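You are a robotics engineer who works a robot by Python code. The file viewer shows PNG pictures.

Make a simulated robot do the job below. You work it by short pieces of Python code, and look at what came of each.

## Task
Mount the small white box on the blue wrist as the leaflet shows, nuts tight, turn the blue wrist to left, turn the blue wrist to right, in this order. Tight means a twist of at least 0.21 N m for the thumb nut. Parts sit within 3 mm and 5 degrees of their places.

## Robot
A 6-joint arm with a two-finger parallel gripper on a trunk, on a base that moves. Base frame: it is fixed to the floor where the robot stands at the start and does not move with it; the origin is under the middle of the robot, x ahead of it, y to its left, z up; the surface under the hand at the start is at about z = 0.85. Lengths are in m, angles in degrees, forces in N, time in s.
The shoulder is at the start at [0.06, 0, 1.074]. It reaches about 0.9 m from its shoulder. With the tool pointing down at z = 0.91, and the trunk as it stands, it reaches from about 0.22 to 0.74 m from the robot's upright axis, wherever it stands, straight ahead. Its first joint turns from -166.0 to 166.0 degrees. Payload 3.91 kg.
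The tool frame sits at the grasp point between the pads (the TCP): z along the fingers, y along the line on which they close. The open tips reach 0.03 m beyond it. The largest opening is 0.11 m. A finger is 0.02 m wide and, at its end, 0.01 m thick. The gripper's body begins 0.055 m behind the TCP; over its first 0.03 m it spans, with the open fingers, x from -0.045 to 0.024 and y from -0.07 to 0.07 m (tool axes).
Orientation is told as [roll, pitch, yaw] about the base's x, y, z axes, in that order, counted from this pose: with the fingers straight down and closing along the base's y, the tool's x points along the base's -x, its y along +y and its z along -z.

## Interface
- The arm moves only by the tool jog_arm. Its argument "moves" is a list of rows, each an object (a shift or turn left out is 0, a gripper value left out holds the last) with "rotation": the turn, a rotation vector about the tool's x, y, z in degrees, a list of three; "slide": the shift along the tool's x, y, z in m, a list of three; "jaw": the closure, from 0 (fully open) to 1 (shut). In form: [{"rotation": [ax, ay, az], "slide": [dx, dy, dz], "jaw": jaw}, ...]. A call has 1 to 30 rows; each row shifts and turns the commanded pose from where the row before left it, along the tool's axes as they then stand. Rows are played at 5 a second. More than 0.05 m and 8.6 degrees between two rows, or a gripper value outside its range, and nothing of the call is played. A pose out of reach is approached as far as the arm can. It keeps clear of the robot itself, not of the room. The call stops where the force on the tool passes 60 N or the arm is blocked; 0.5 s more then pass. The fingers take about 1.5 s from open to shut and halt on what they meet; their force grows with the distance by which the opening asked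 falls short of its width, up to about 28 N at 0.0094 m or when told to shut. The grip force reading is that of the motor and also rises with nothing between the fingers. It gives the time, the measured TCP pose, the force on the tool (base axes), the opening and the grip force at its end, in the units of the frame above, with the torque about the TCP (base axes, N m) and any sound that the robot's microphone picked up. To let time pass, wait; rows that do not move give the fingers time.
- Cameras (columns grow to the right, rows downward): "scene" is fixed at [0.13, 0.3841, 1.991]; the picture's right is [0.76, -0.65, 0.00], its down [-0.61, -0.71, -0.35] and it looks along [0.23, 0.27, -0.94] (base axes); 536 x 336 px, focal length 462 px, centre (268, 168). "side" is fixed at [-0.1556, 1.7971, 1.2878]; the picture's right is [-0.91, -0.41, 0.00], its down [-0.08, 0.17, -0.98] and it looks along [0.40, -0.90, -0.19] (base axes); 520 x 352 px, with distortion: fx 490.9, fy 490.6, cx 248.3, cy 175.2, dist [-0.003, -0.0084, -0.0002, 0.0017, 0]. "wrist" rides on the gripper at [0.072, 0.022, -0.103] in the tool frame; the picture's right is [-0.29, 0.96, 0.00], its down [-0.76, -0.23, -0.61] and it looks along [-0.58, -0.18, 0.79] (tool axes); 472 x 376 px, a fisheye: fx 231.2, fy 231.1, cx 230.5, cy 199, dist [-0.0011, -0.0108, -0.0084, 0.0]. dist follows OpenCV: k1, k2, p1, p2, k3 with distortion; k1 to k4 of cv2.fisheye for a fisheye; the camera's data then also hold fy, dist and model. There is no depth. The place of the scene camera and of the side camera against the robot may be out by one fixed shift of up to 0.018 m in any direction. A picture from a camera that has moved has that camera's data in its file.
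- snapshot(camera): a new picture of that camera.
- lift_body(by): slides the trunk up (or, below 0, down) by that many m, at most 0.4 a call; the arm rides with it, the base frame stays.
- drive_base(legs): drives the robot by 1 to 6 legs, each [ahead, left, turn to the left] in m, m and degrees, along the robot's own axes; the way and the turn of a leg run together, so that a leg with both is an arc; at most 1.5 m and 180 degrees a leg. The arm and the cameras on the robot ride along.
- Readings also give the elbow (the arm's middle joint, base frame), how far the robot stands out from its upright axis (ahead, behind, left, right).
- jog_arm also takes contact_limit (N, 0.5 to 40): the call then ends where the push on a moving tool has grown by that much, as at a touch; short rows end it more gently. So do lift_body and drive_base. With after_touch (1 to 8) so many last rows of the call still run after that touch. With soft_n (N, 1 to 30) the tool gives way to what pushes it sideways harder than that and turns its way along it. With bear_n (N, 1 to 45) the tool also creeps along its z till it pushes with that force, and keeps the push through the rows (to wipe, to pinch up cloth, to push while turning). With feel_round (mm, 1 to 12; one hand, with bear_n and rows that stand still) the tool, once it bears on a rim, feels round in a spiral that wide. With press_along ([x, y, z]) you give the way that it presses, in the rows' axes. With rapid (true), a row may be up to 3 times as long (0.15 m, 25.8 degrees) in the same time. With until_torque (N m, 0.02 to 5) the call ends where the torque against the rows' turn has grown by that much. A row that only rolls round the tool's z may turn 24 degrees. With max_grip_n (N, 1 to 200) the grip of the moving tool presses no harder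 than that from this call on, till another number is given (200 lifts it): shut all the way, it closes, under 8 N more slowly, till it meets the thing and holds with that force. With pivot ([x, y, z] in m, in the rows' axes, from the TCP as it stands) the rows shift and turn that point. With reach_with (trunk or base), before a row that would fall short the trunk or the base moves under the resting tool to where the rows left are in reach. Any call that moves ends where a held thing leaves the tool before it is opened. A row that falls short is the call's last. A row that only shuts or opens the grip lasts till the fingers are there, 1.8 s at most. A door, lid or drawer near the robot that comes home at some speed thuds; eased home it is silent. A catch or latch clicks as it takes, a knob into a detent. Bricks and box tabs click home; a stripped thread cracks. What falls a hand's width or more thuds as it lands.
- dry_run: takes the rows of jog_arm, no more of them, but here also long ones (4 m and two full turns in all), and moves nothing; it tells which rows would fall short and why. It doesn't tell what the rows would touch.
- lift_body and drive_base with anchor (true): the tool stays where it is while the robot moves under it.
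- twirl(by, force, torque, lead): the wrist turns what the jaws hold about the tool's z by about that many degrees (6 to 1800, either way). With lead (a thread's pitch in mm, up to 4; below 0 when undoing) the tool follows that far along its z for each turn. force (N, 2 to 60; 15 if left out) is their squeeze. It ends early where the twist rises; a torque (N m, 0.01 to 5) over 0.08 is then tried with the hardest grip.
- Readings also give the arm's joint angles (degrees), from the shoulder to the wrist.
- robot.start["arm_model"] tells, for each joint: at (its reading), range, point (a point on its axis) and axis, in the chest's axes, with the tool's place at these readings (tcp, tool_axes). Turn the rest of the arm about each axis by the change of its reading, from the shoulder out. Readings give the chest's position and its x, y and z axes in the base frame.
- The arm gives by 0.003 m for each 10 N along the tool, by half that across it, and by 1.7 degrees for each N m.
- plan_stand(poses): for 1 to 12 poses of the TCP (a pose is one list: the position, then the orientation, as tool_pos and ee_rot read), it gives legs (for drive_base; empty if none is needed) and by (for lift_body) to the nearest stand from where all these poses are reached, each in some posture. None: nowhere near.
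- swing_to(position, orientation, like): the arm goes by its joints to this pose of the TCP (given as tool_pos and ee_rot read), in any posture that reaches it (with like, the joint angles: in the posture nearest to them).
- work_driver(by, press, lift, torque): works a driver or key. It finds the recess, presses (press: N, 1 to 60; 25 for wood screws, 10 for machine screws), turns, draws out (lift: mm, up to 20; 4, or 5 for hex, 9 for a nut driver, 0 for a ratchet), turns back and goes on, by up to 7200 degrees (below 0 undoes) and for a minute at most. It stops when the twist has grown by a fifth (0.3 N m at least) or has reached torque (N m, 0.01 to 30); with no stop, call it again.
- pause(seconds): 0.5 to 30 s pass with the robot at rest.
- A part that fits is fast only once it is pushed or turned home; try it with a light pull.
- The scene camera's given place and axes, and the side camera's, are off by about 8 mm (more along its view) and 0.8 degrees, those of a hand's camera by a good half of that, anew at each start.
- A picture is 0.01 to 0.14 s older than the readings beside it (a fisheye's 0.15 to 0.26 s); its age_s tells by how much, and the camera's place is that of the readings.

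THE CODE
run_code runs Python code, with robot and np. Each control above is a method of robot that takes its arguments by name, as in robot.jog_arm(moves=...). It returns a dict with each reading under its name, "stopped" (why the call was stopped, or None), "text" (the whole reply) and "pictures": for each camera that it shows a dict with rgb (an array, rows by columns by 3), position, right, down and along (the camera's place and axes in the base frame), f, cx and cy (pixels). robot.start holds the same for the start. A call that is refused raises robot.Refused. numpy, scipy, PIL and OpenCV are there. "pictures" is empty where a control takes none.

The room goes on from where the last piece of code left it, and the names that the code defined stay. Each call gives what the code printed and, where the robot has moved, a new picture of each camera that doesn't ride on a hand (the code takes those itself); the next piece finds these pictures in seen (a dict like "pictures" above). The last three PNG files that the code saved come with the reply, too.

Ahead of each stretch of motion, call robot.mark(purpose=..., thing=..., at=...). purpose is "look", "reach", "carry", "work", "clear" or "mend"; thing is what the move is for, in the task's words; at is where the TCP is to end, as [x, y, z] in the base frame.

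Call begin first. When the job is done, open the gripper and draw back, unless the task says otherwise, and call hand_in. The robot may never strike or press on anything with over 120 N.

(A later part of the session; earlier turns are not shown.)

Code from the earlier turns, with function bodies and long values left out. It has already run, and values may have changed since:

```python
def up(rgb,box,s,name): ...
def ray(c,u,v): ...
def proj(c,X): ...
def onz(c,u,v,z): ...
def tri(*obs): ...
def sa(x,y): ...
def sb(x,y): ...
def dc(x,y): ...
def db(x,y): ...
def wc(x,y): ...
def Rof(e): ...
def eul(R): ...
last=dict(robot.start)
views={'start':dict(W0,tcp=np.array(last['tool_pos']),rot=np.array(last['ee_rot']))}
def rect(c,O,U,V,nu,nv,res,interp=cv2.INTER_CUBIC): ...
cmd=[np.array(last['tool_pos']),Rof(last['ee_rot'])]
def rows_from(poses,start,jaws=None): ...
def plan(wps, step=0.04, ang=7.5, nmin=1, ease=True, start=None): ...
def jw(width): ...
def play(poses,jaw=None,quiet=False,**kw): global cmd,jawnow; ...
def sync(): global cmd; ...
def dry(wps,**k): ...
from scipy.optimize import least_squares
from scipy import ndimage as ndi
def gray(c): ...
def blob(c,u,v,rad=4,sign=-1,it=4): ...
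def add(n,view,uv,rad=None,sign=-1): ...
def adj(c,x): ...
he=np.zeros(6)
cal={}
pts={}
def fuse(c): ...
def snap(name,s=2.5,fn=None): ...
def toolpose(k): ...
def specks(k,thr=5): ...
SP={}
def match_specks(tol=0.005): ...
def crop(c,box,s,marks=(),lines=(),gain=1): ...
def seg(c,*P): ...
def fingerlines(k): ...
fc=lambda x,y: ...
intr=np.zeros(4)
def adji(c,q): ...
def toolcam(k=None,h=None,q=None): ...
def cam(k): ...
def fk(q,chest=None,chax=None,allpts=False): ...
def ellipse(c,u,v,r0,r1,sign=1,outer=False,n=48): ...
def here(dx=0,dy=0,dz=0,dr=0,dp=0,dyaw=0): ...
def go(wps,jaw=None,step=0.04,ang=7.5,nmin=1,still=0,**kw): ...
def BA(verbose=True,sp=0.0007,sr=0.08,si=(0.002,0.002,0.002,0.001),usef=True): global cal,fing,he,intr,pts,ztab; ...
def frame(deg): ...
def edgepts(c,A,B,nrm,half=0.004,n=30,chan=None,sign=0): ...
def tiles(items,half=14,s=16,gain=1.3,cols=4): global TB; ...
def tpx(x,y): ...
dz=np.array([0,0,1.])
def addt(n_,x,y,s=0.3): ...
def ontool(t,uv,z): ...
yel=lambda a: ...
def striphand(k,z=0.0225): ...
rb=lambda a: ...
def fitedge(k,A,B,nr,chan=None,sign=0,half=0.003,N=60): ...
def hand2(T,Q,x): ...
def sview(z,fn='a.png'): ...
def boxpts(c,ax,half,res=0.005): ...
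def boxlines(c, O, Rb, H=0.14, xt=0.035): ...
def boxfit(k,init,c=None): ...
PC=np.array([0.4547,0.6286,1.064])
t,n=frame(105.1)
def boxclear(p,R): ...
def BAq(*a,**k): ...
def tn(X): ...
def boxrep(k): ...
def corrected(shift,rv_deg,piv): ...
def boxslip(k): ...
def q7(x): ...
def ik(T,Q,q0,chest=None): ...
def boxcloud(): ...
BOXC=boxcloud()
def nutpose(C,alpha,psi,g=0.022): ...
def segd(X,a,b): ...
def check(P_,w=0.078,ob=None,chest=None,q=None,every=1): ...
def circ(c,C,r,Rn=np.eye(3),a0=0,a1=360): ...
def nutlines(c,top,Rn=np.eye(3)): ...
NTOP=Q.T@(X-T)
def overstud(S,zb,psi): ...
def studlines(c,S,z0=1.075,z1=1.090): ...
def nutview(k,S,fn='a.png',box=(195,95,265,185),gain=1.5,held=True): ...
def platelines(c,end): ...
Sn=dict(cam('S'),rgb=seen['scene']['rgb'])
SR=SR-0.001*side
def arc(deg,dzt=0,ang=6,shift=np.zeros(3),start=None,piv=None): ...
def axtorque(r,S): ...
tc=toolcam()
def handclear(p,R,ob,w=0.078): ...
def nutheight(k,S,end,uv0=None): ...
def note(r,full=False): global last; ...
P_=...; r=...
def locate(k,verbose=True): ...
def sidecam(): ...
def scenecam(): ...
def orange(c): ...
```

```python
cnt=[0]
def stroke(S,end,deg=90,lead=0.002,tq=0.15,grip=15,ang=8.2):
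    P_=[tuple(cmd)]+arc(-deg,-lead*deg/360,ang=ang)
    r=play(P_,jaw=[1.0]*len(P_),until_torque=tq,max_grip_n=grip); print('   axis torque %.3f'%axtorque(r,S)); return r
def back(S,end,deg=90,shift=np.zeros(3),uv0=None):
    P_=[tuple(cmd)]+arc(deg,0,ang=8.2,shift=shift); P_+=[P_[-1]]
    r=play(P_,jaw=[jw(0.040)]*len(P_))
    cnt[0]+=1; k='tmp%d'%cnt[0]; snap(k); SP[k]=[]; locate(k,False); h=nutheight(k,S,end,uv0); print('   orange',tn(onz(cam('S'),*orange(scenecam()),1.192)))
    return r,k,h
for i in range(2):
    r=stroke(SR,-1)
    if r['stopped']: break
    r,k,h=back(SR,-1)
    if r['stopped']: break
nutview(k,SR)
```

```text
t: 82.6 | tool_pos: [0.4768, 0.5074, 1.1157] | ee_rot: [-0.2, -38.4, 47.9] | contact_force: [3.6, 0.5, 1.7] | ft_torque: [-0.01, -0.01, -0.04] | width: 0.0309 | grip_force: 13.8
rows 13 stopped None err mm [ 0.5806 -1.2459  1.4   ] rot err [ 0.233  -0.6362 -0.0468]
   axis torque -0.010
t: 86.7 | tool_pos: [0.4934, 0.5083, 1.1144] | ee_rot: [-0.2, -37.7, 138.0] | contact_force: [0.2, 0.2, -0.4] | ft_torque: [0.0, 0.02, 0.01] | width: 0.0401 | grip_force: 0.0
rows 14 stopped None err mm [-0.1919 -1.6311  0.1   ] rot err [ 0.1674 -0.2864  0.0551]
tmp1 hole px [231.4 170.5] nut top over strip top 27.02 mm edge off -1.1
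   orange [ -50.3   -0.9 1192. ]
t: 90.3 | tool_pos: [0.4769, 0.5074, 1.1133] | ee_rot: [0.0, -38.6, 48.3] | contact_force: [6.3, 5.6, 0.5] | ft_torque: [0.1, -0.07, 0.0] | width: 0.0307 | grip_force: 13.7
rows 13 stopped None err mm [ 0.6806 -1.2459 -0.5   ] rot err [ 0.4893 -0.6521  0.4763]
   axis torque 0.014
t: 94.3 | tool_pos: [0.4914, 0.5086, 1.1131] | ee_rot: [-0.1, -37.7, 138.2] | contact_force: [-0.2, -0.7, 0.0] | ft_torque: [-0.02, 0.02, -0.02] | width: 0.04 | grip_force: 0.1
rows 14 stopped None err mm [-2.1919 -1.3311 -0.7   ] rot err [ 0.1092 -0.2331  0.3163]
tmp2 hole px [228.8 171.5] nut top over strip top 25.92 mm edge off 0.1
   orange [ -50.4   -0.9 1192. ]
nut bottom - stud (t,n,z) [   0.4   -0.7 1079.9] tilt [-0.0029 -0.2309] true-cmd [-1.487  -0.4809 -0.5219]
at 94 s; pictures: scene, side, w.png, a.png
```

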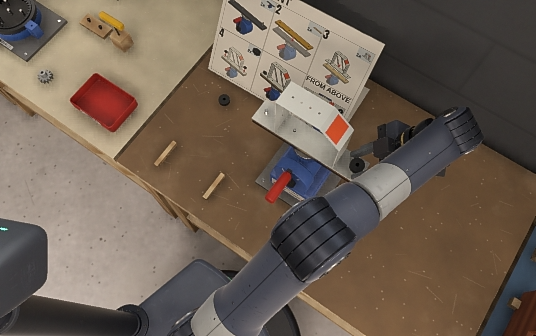

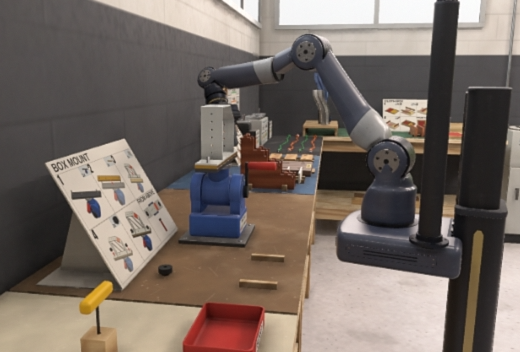

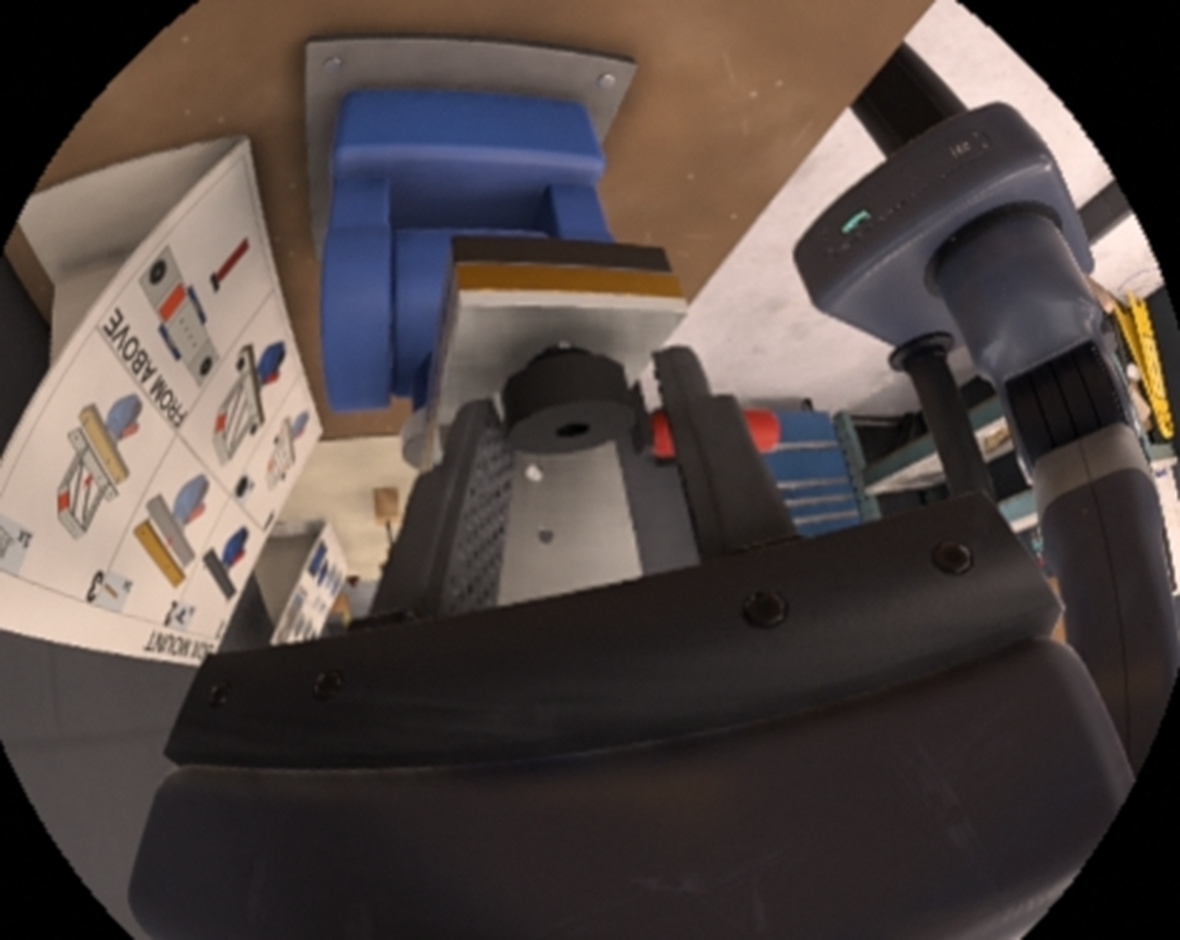

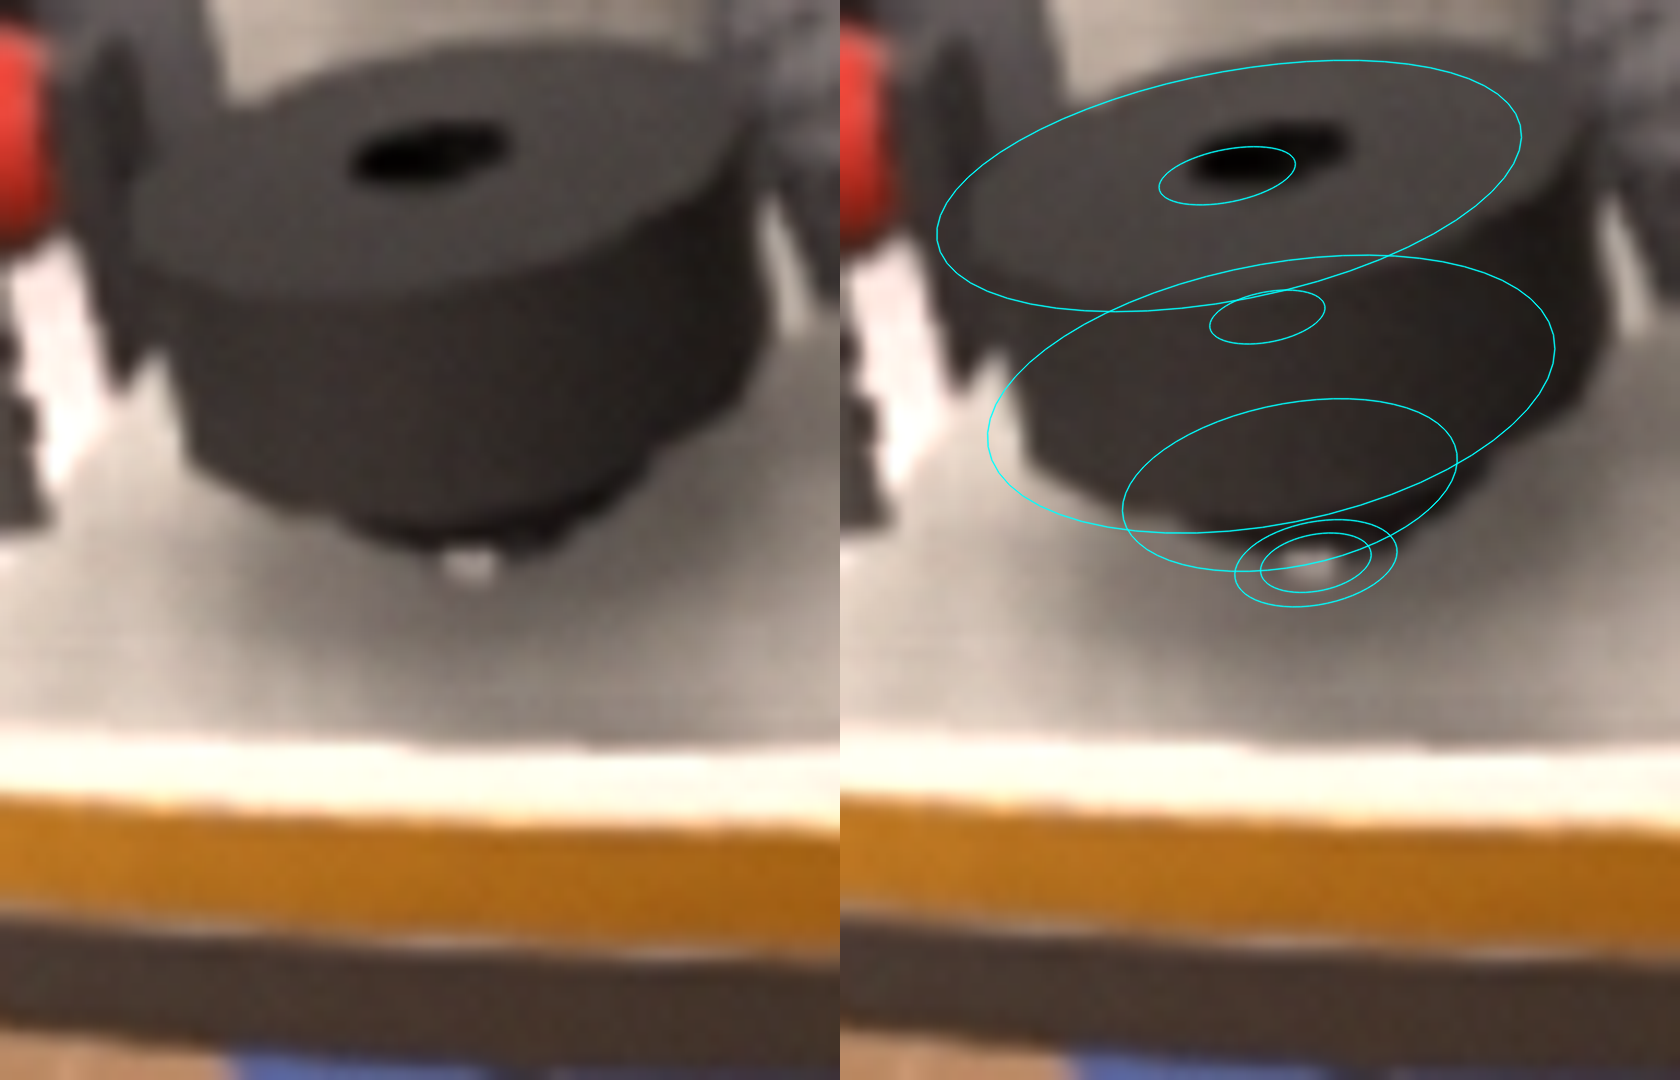

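```python
def holepx(c,uv0=(232,170)):
    g=ndi.gaussian_filter(gray(c),1.5)-ndi.gaussian_filter(gray(c),3); u0,v0=uv0; g=ndi.gaussian_filter(gray(c),(1,2))
    sub=g[v0-5:v0+6,u0-8:u0+9]; iy,ix=np.unravel_index(np.argmin(sub),sub.shape)
    return blob(c,u0-8+ix,v0-5+iy,7)
def measure(k,S,end):
    c=dict(cam(k)); T,Q=toolpose(k); uv=holepx(c); o,d=ray(c,*uv)
    s=((S[:2]-o[:2])@d[:2])/(d[:2]@d[:2]); X=o+s*d
    err=X-(T+Q@NTOP)
    c['position']=o+np.r_[S[:2]-X[:2],0]
    p=np.r_[PC[:2],1.0728]+end*0.135*t
    E=edgepts(c,p-0.02*n,p+0.02*n,dz,0.004,25,lambda a:a[...,2],1); zo=np.mean(np.sort([e[1] for e in E])[4:-4])
    h=X[2]-1.0728-zo
    print('   %s hole px %s nut top over strip %.2f mm, edge off %.1f, nut-hand %s, orange %s'%(k,np.round(uv,1),h*1000,zo*1000,np.round(err*1000,1),tn(onz(cam('S'),*orange(scenecam()),1.192))[:2]))
    return err,h
for k in ('nutA5','nutA8','tmp1','tmp2'): err,h=measure(k,SR,-1)
def stroke(S,end,err,deg=90,lead=0.00125,tq=0.15,grip=15,ang=8.2,shift=np.zeros(3)):
    s0=(cmd[0]+np.clip(err,-0.003,0.003),cmd[1])
    P_=[s0,s0]+arc(-deg,-lead*deg/360,ang=ang,start=s0,shift=shift)
    r=play(P_,jaw=[jw(0.036)]+[1.0]*(len(P_)-1),until_torque=tq,max_grip_n=grip); print('   axis torque %.3f'%axtorque(r,S)); return r
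def back(S,end,deg=90,shift=np.zeros(3)):
    P_=[tuple(cmd)]+arc(deg,0,ang=8.2,shift=shift); P_+=[P_[-1]]
    r=play(P_,jaw=[jw(0.040)]*len(P_))
    cnt[0]+=1; k='tmp%d'%cnt[0]; snap(k); SP[k]=[]; locate(k,False); err,h=measure(k,S,end)
    return r,k,err,h
for i in range(2):
    r=stroke(SR,-1,err)
    if r['stopped']: break
    r,k,err,h=back(SR,-1)
    if r['stopped']: break
nutview(k,SR)
```

```text
nutA5 hole px [232.5 169.6] nut top over strip 27.18 mm, edge off 0.8, nut-hand [-0.1 -0.2 -0.1], orange [-50.4  -0.9]
   nutA8 hole px [232.6 168.9] nut top over strip 27.13 mm, edge off -0.2, nut-hand [-0.5  0.  -0.7], orange [-50.4  -0.9]
   tmp1 hole px [231.4 170.5] nut top over strip 27.10 mm, edge off -1.2, nut-hand [-0.2  1.1 -0.1], orange [-50.4  -0.9]
   tmp2 hole px [228.8 171.5] nut top over strip 26.37 mm, edge off -0.4, nut-hand [2.2 0.8 0.9], orange [-50.4  -0.9]
t: 98.0 | tool_pos: [0.475, 0.5073, 1.113] | ee_rot: [0.2, -38.1, 47.7] | contact_force: [-0.6, 0.8, 0.2] | ft_torque: [-0.02, -0.02, 0.01] | width: 0.031 | grip_force: 13.4
rows 14 stopped None err mm [-3.4105 -2.1754 -1.4318] rot err [ 0.2219 -0.2019 -0.    ]
   axis torque -0.002
t: 101.6 | tool_pos: [0.4932, 0.5095, 1.1139] | ee_rot: [0.2, -38.1, 137.9] | contact_force: [-0.5, 0.7, -0.1] | ft_torque: [-0.01, -0.01, 0.02] | width: 0.0397 | grip_force: 0.1
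rows 14 stopped None err mm [0.7141 0.9095 0.9   ] rot err [-0.  -0.   0.2]
   tmp3 hole px [232.6 170.8] nut top over strip 26.27 mm, edge off -0.5, nut-hand [-0.5  0.5  0.4], orange [-50.2  -0.9]
t: 105.2 | tool_pos: [0.4756, 0.5086, 1.1141] | ee_rot: [-0.1, -38.4, 47.6] | contact_force: [5.6, 3.6, 0.5] | ft_torque: [0.13, -0.14, 0.05] | width: 0.0307 | grip_force: 13.6
rows 14 stopped None err mm [1.1359 0.8327 1.0364] rot err [ 0.063  -0.3762 -0.2857]
   axis torque 0.073
t: 108.9 | tool_pos: [0.4937, 0.5095, 1.1129] | ee_rot: [0.1, -38.0, 138.0] | contact_force: [-0.8, -0.1, 0.3] | ft_torque: [-0.03, 0.01, 0.01] | width: 0.0399 | grip_force: 0.1
rows 14 stopped None err mm [ 1.7501  0.4422 -0.1636] rot err [-0.0087 -0.127   0.2384]
   tmp4 hole px [232.4 171.8] nut top over strip 25.95 mm, edge off -0.6, nut-hand [-0.2  0.5  1.1], orange [-50.6  -1. ]
nut bottom - stud (t,n,z) [   0.    1. 1079.] tilt [-0.1738  0.3909] true-cmd [ 2.2697  0.3826 -0.7233]
at 109 s; pictures: scene, side, w.png, a.png
```

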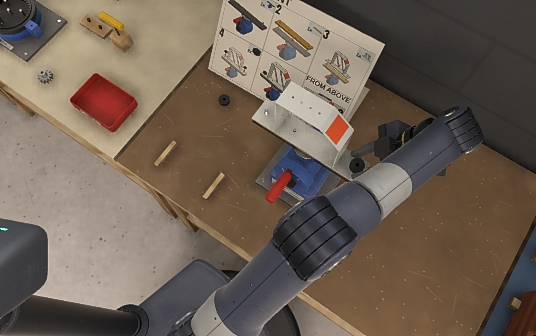

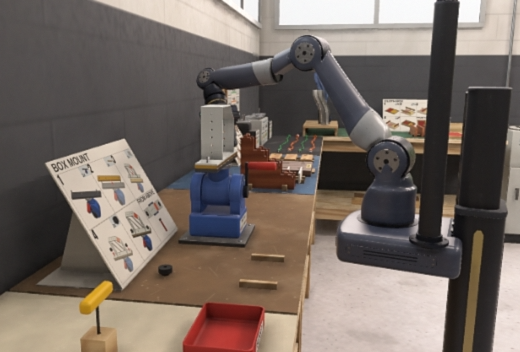

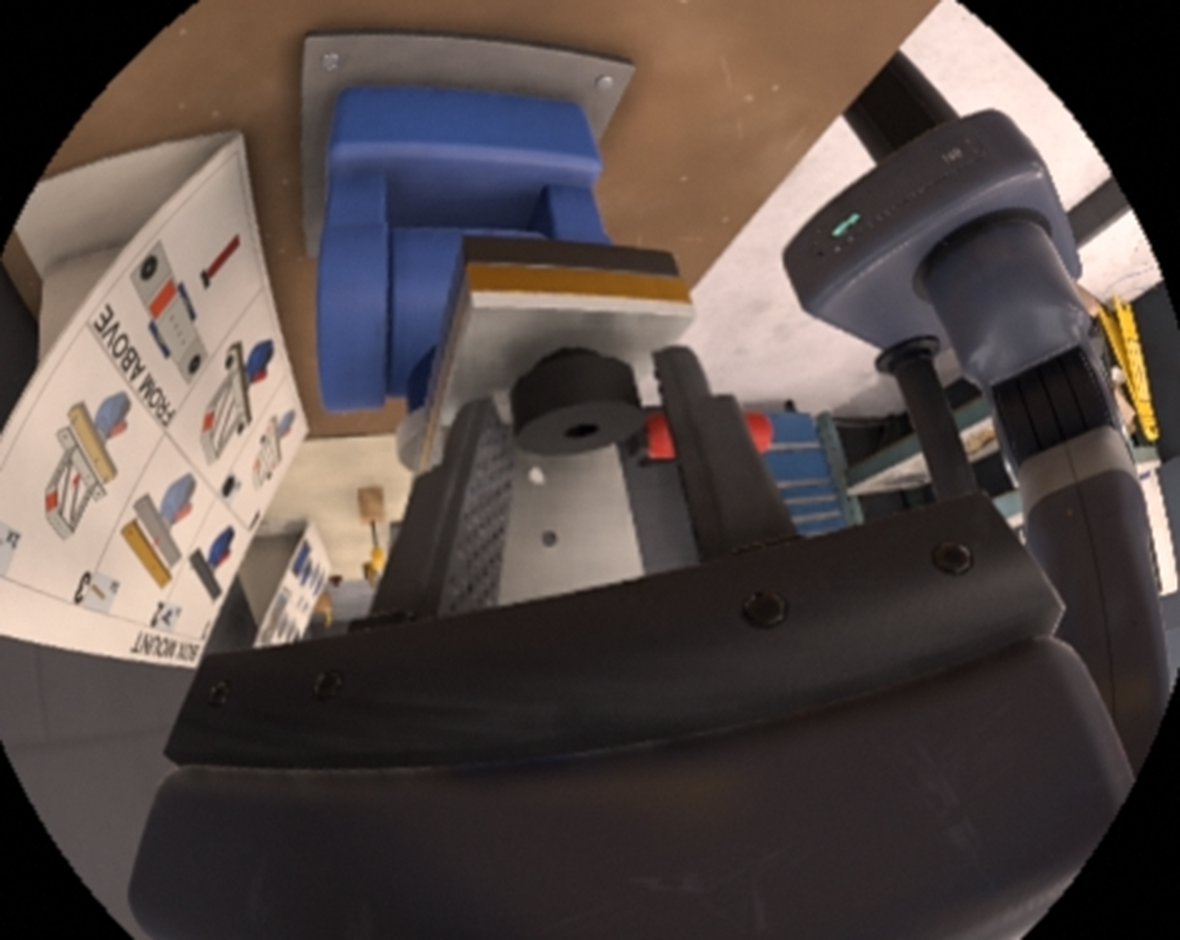

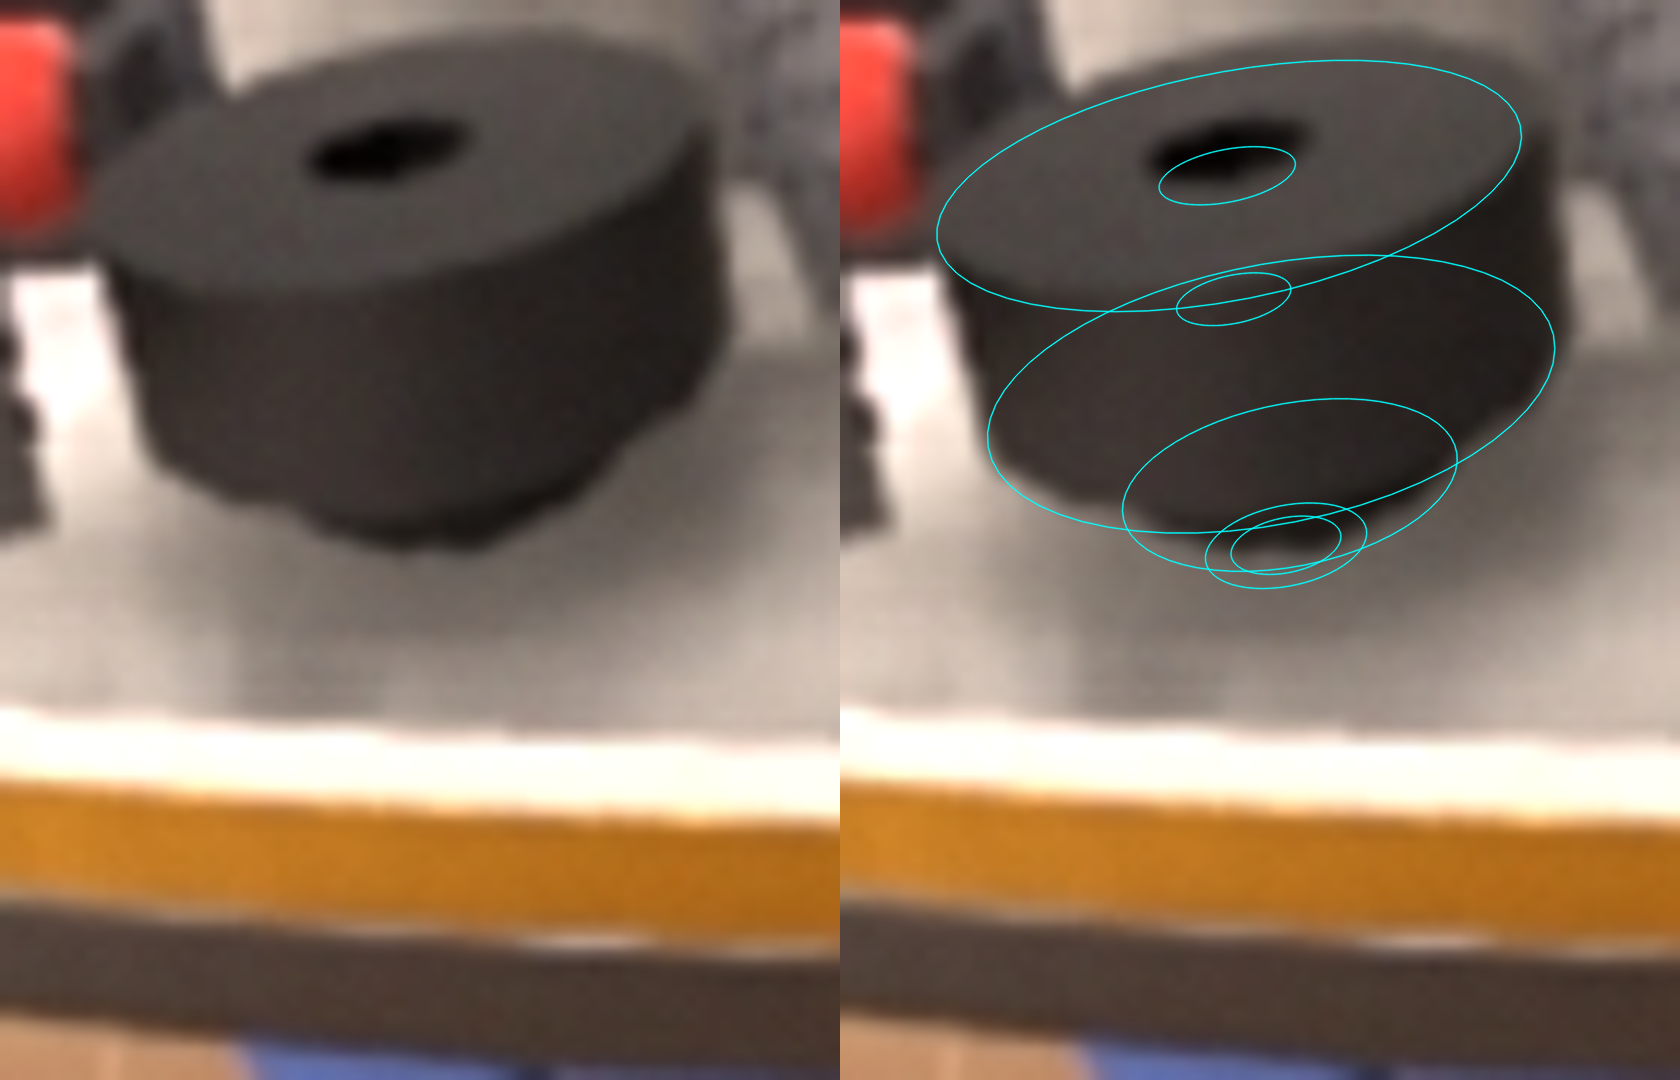

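```python
def note(r,full=False):
    global last
    last=r
    if full: print(r['text']); return r
    L=[l for l in r['text'].split('\n') if not l.startswith(('chest','stands out','trunk travel','elbow','robot x','joints allow','joint angles'))]
    print(' | '.join(L)); return r
for i in range(7):
    r=stroke(SR,-1,0.8*err,grip=10,shift=np.array([0.0004,0.0003,0]))
    if r['stopped']: break
    r,k,err,h=back(SR,-1,deg=138-eul(cmd[1])[2],shift=-np.array([0.0004,0.0003,0]))
    if r['stopped'] or np.linalg.norm(err)>0.004: break
nutview(k,SR)
```

```text
t: 113.2 | tool_pos: [0.477, 0.5073, 1.1139] | ee_rot: [0.1, -37.7, 48.0] | contact_force: [-0.4, -0.1, -3.7] | ft_torque: [-0.09, 0.03, -0.04] | width: 0.0309 | grip_force: 8.1
rows 14 stopped None err mm [ 2.2977 -1.1534  0.286 ] rot err [-0.3495  0.2099  0.2386]
   axis torque -0.043
t: 117.5 | tool_pos: [0.4948, 0.509, 1.113] | ee_rot: [0.6, -38.0, 137.7] | contact_force: [0.1, -0.2, 0.3] | ft_torque: [0.02, 0.01, 0.04] | width: 0.0399 | grip_force: 0.2
rows 15 stopped None err mm [ 2.9695 -0.4931 -0.614 ] rot err [-0.3006  0.1372 -0.0535]
   tmp5 hole px [232.5 169.4] nut top over strip 25.66 mm, edge off -0.5, nut-hand [-0.9  0.7 -0.7], orange [-49.8  -0.9]
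t: 121.5 | tool_pos: [0.4769, 0.5085, 1.1121] | ee_rot: [-0.2, -38.0, 48.3] | contact_force: [2.9, -2.5, 0.4] | ft_torque: [0.0, -0.07, 0.01] | width: 0.0308 | grip_force: 8.5
rows 14 stopped None err mm [ 2.8588 -0.4598 -0.6537] rot err [-0.2846 -0.1679  0.0535]
   axis torque 0.057
t: 124.7 | tool_pos: [0.4929, 0.5097, 1.1118] | ee_rot: [0.1, -37.9, 138.3] | contact_force: [-0.3, -0.4, -0.3] | ft_torque: [-0.01, 0.03, 0.02] | width: 0.0398 | grip_force: 0.1
rows 14 stopped None err mm [ 1.7799 -0.3418 -0.9537] rot err [-0.0747 -0.2016  0.2384]
   tmp6 hole px [232.4 170.7] nut top over strip 25.29 mm, edge off -0.3, nut-hand [ 0.4 -0.5  0.8], orange [-49.8  -0.9]
t: 128.8 | tool_pos: [0.4768, 0.5086, 1.1126] | ee_rot: [0.0, -38.1, 48.5] | contact_force: [-1.0, -0.1, -3.2] | ft_torque: [-0.05, 0.06, 0.01] | width: 0.0308 | grip_force: 8.0
rows 14 stopped None err mm [ 2.4269  0.0553 -0.4938] rot err [-0.1048 -0.1174  0.3766]
   axis torque 0.001
t: 132.6 | tool_pos: [0.4932, 0.5103, 1.1125] | ee_rot: [0.1, -38.0, 138.1] | contact_force: [-0.7, -0.1, 0.1] | ft_torque: [0.04, 0.02, -0.01] | width: 0.0397 | grip_force: 0.1
rows 14 stopped None err mm [ 1.748   0.6733 -0.5938] rot err [-0.0083 -0.127   0.0384]
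   tmp7 hole px [232.5 169.2] nut top over strip 25.01 mm, edge off -0.1, nut-hand [ 0.1 -0.4 -0.2], orange [-49.6  -0.9]
t: 136.6 | tool_pos: [0.4768, 0.5083, 1.1136] | ee_rot: [-0.2, -38.0, 48.5] | contact_force: [0.5, 0.1, 0.3] | ft_torque: [-0.01, -0.02, -0.07] | width: 0.0305 | grip_force: 8.8
rows 14 stopped None err mm [2.382  0.1077 0.9806] rot err [-0.2844 -0.1684  0.2535]
   axis torque -0.066
t: 139.8 | tool_pos: [0.4931, 0.5097, 1.1126] | ee_rot: [0.3, -38.2, 138.4] | contact_force: [0.3, -0.1, -0.2] | ft_torque: [0.0, 0.0, 0.04] | width: 0.0393 | grip_force: 0.1
rows 14 stopped None err mm [ 1.6031  0.4256 -0.0194] rot err [0.008  0.127  0.4618]
   tmp8 hole px [233.1 170.7] nut top over strip 24.57 mm, edge off 0.3, nut-hand [-0.5 -0.1  0.6], orange [-49.7  -0.9]
t: 143.6 | tool_pos: [0.4759, 0.5074, 1.1121] | ee_rot: [0.1, -38.5, 48.0] | contact_force: [1.9, 1.9, 0.5] | ft_torque: [0.1, 0.01, 0.02] | width: 0.0305 | grip_force: 8.5
rows 14 stopped None err mm [ 1.8525 -0.7207 -0.6572] rot err [ 0.2447 -0.326  -0.062 ]
   axis torque 0.023
t: 147.0 | tool_pos: [0.4934, 0.5092, 1.1118] | ee_rot: [0.2, -38.0, 138.0] | contact_force: [-0.4, 0.0, 0.6] | ft_torque: [0.01, 0.0, 0.03] | width: 0.0403 | grip_force: 0.0
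rows 14 stopped None err mm [ 2.2736 -0.0027 -0.9572] rot err [-0.0669 -0.0743  0.    ]
   tmp9 hole px [232.  171.7] nut top over strip 24.25 mm, edge off 0.0, nut-hand [0.4 0.1 1.3], orange [-50.1  -0.8]
t: 150.9 | tool_pos: [0.4766, 0.5087, 1.1122] | ee_rot: [0.1, -38.1, 47.8] | contact_force: [1.0, -0.4, 0.3] | ft_torque: [0.04, 0.08, 0.03] | width: 0.0294 | grip_force: 8.6
rows 14 stopped None err mm [ 2.2304  0.5073 -1.2459] rot err [-0.0528 -0.0584 -0.2617]
   axis torque 0.043
t: 154.0 | tool_pos: [0.4943, 0.5097, 1.112] | ee_rot: [0.2, -38.1, 138.0] | contact_force: [-0.2, 0.1, -0.1] | ft_torque: [-0.01, 0.01, -0.01] | width: 0.0404 | grip_force: 0.2
rows 14 stopped None err mm [ 2.8515  0.4253 -1.4459] rot err [-0.  0.  0.]
   tmp10 hole px [232.  169.2] nut top over strip 24.05 mm, edge off -1.5, nut-hand [-0.1  0.2 -0.5], orange [-49.9  -0.9]
t: 158.0 | tool_pos: [0.4753, 0.5089, 1.1116] | ee_rot: [0.0, -38.2, 48.2] | contact_force: [-2.2, -1.9, 0.2] | ft_torque: [0.0, -0.03, 0.01] | width: 0.0294 | grip_force: 8.6
rows 14 stopped None err mm [ 1.0476  0.5374 -1.0939] rot err [-0.0306 -0.1838  0.0765]
   axis torque 0.005
t: 161.2 | tool_pos: [0.4933, 0.5122, 1.1121] | ee_rot: [0.5, -38.2, 138.2] | contact_force: [-0.2, 0.0, 0.7] | ft_torque: [0.0, 0.02, -0.01] | width: 0.04 | grip_force: 0.2
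rows 14 stopped None err mm [ 1.9687  2.7554 -0.5939] rot err [-0.1088  0.232   0.3853]
   tmp11 hole px [231.9 169.4] nut top over strip 23.36 mm, edge off 1.0, nut-hand [ 0.9 -0.9  0.2], orange [-49.8  -0.9]
nut bottom - stud (t,n,z) [   2.6    2.7 1079. ] tilt [0.1576 1.0005] true-cmd [ 4.0527  3.1545 -0.4277]
at 161 s; pictures: scene, side, w.png, a.png
```

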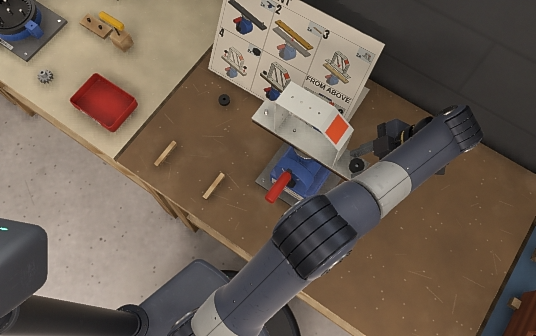

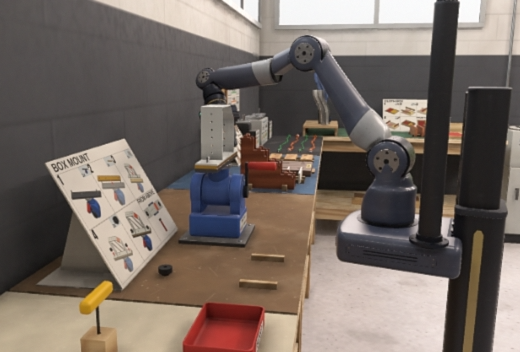

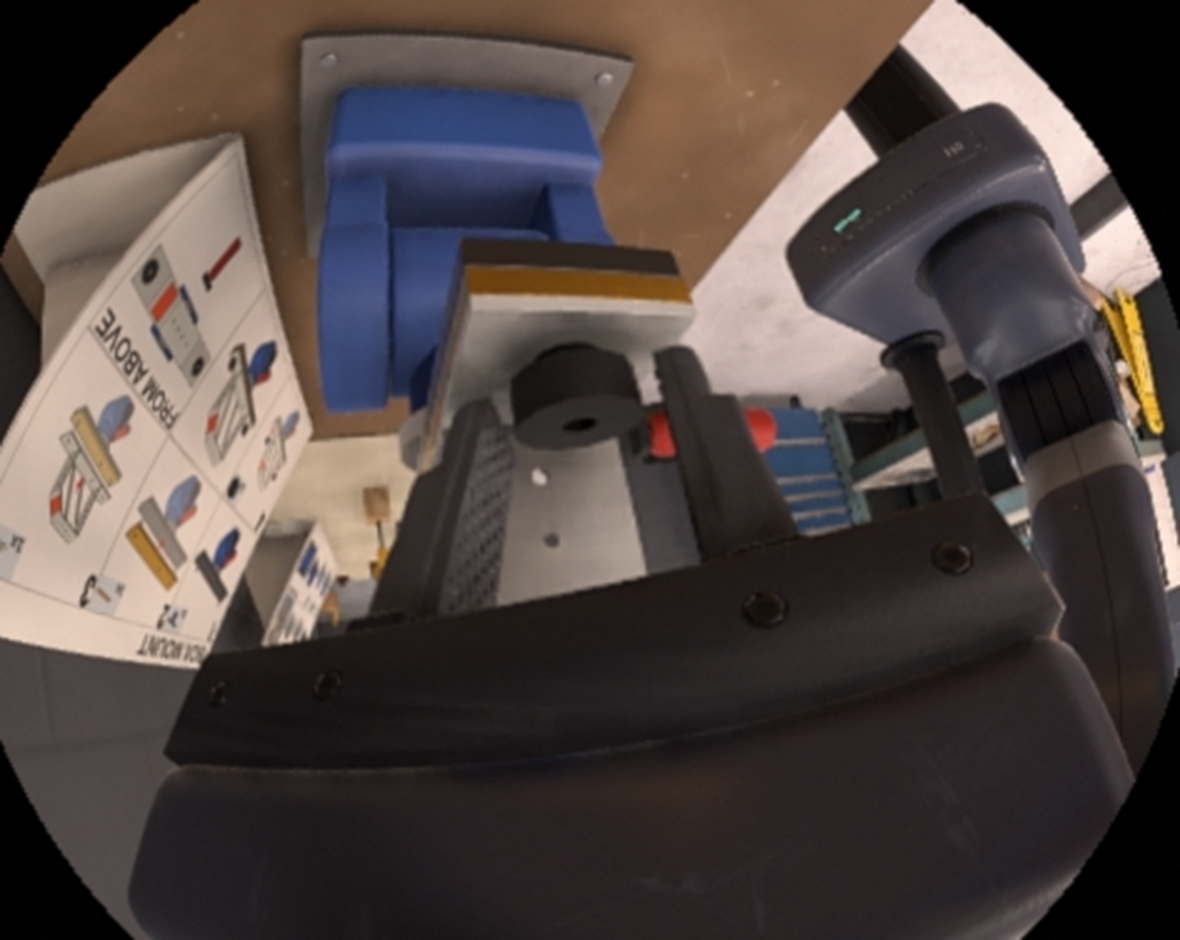

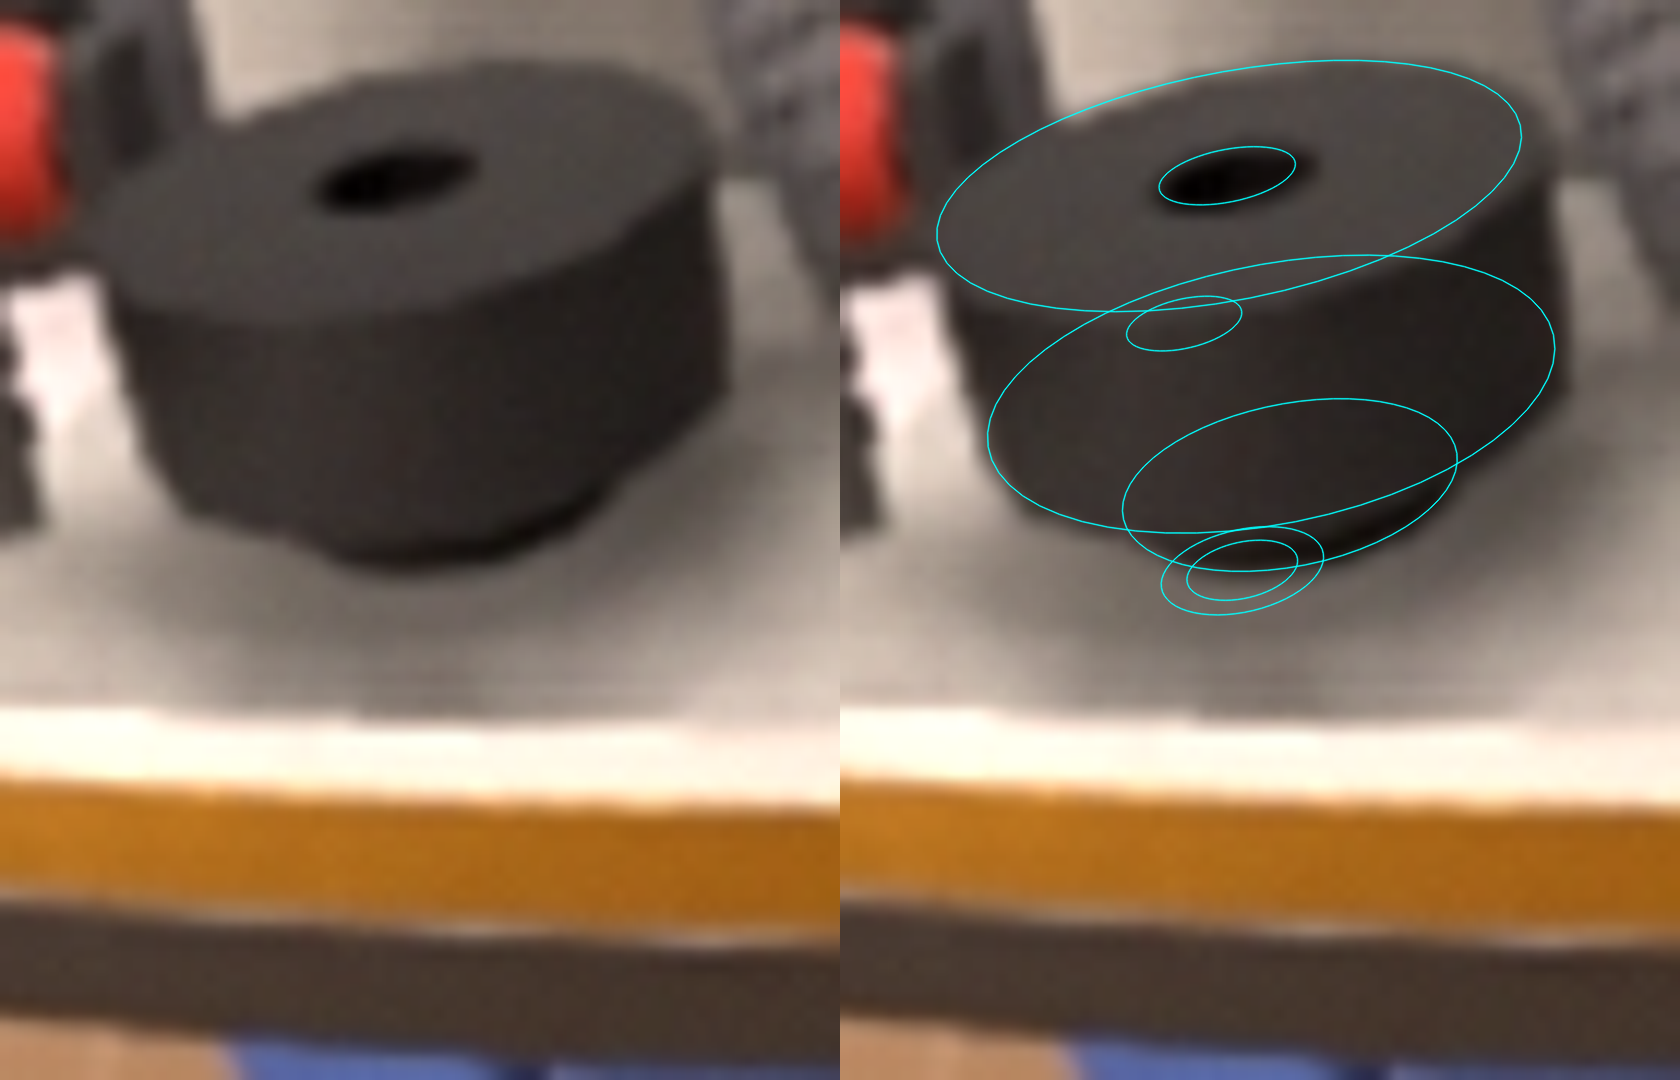

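```python
def back(S,end,deg=90,shift=np.zeros(3)):
    P_=[tuple(cmd)]+arc(deg,0,ang=8.3,shift=shift); P_+=[P_[-1]]
    r=play(P_,jaw=[jw(0.040)]*len(P_))
    cnt[0]+=1; k='tmp%d'%cnt[0]; snap(k); SP[k]=[]; err,h=measure(k,S,end)
    return r,k,err,h
del cal['tmp11']; err,h=measure('tmp11',SR,-1)
for i in range(6):
    r=stroke(SR,-1,0.6*err,grip=10,shift=np.array([0.0003,0.0001,0]))
    if r['stopped'] or axtorque(r,SR)>0.11: break
    r,k,err,h=back(SR,-1,deg=138-eul(cmd[1])[2],shift=-np.array([0.0003,0.0001,0]))
    if r['stopped'] or np.linalg.norm(err)>0.004: break
v=snap('nutA9'); SP['nutA9']=[]; nutview('nutA9',SR)
```

```text
tmp11 hole px [231.9 169.4] nut top over strip 23.34 mm, edge off 0.9, nut-hand [ 0.9 -0.9  0.2], orange [-49.8  -0.9]
t: 165.2 | tool_pos: [0.4767, 0.5075, 1.1113] | ee_rot: [0.4, -38.1, 47.9] | contact_force: [-3.3, -0.6, 0.3] | ft_torque: [0.01, 0.03, 0.08] | width: 0.0292 | grip_force: 8.5
rows 14 stopped None err mm [ 2.0132 -0.1447 -1.1905] rot err [0.1054 0.1169 0.0234]
   axis torque 0.054
t: 168.4 | tool_pos: [0.4944, 0.5094, 1.1105] | ee_rot: [0.3, -38.0, 138.3] | contact_force: [0.0, -0.7, 0.9] | ft_torque: [0.02, 0.0, 0.0] | width: 0.0402 | grip_force: 0.0
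rows 14 stopped None err mm [ 2.5343  0.4732 -1.9905] rot err [-0.1254 -0.022   0.3616]
   tmp12 hole px [233.5 171.4] nut top over strip 23.54 mm, edge off -0.5, nut-hand [-0.9  0.2  0.9], orange [-50.   -0.9]
t: 172.4 | tool_pos: [0.4765, 0.5092, 1.1108] | ee_rot: [-0.1, -38.3, 48.2] | contact_force: [-3.0, -2.3, 0.1] | ft_torque: [-0.12, 0.06, 0.01] | width: 0.0289 | grip_force: 8.6
rows 14 stopped None err mm [ 2.335   1.4485 -1.9086] rot err [-0.0086 -0.309   0.0145]
   axis torque 0.000
t: 175.7 | tool_pos: [0.4964, 0.5101, 1.1107] | ee_rot: [0.4, -38.0, 137.8] | contact_force: [-0.7, -0.1, -0.3] | ft_torque: [0.0, 0.01, 0.0] | width: 0.0402 | grip_force: 0.1
rows 14 stopped None err mm [ 5.0561  1.0664 -2.0086] rot err [-0.1839  0.0314 -0.0767]
   tmp13 hole px [233.3 171.7] nut top over strip 23.04 mm, edge off 0.5, nut-hand [-0.4 -0.1  1.3], orange [-49.8  -0.8]
t: 179.7 | tool_pos: [0.4769, 0.5084, 1.1109] | ee_rot: [0.4, -38.4, 48.0] | contact_force: [-2.0, 2.4, 0.4] | ft_torque: [0.11, 0.1, 0.05] | width: 0.0295 | grip_force: 8.5
rows 14 stopped None err mm [-2.0932 -0.3016 -0.2575] rot err [ 0.2968 -0.2682  0.2   ]
   axis torque 0.012
t: 183.0 | tool_pos: [0.4941, 0.5098, 1.1098] | ee_rot: [0.2, -38.3, 138.2] | contact_force: [-0.1, 0.8, 0.0] | ft_torque: [0.02, -0.01, 0.0] | width: 0.0402 | grip_force: 0.0
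rows 14 stopped None err mm [-2.0612 -0.2508 -1.3575] rot err [0.3174 0.1183 0.0765]
   tmp14 hole px [233.4 171.1] nut top over strip 22.49 mm, edge off 0.8, nut-hand [-0.3 -0.5  1.1], orange [-49.8  -0.8]
t: 187.0 | tool_pos: [0.4764, 0.5084, 1.1111] | ee_rot: [0.6, -38.2, 48.1] | contact_force: [-0.9, 0.7, -0.4] | ft_torque: [0.12, 0.0, 0.03] | width: 0.0292 | grip_force: 8.7
rows 14 stopped None err mm [-2.4694  0.0561 -0.3891] rot err [ 0.254  -0.0166  0.2234]
   axis torque 0.016
t: 190.2 | tool_pos: [0.4942, 0.5068, 1.1107] | ee_rot: [0.4, -38.1, 138.2] | contact_force: [0.5, 0.6, -0.1] | ft_torque: [0.02, 0.02, -0.04] | width: 0.0404 | grip_force: 0.1
rows 14 stopped None err mm [-1.8043 -2.9209 -0.7891] rot err [0.0668 0.0744 0.2   ]
   tmp15 hole px [229.8 169. ] nut top over strip 22.78 mm, edge off -1.6, nut-hand [ 0.2  1.8 -1.4], orange [-50.2  -0.8]
t: 193.2 | tool_pos: [0.4874, 0.5055, 1.1092] | ee_rot: [0.5, -38.5, 101.0] | contact_force: [-3.5, -0.2, 1.9] | ft_torque: [-0.03, 0.08, 0.04] | width: 0.0293 | grip_force: 8.1 | stopped in row 8: the torque grew by the amount asked; the commanded pose is now the measured one
rows 14 stopped stopped in row 8: the torque grew by the amount asked; the commanded pose is now the measured one err mm [ 8.4142 -3.943  -1.1419] rot err [ 0.5212 -0.0601 53.0616]
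   axis torque -0.003
nut bottom - stud (t,n,z) [   0.5    0.7 1075.6] tilt [-0.7722  0.3227] true-cmd [-0.148   0.0674 -0.3618]
at 193 s; pictures: scene, side, w.png, a.png
```

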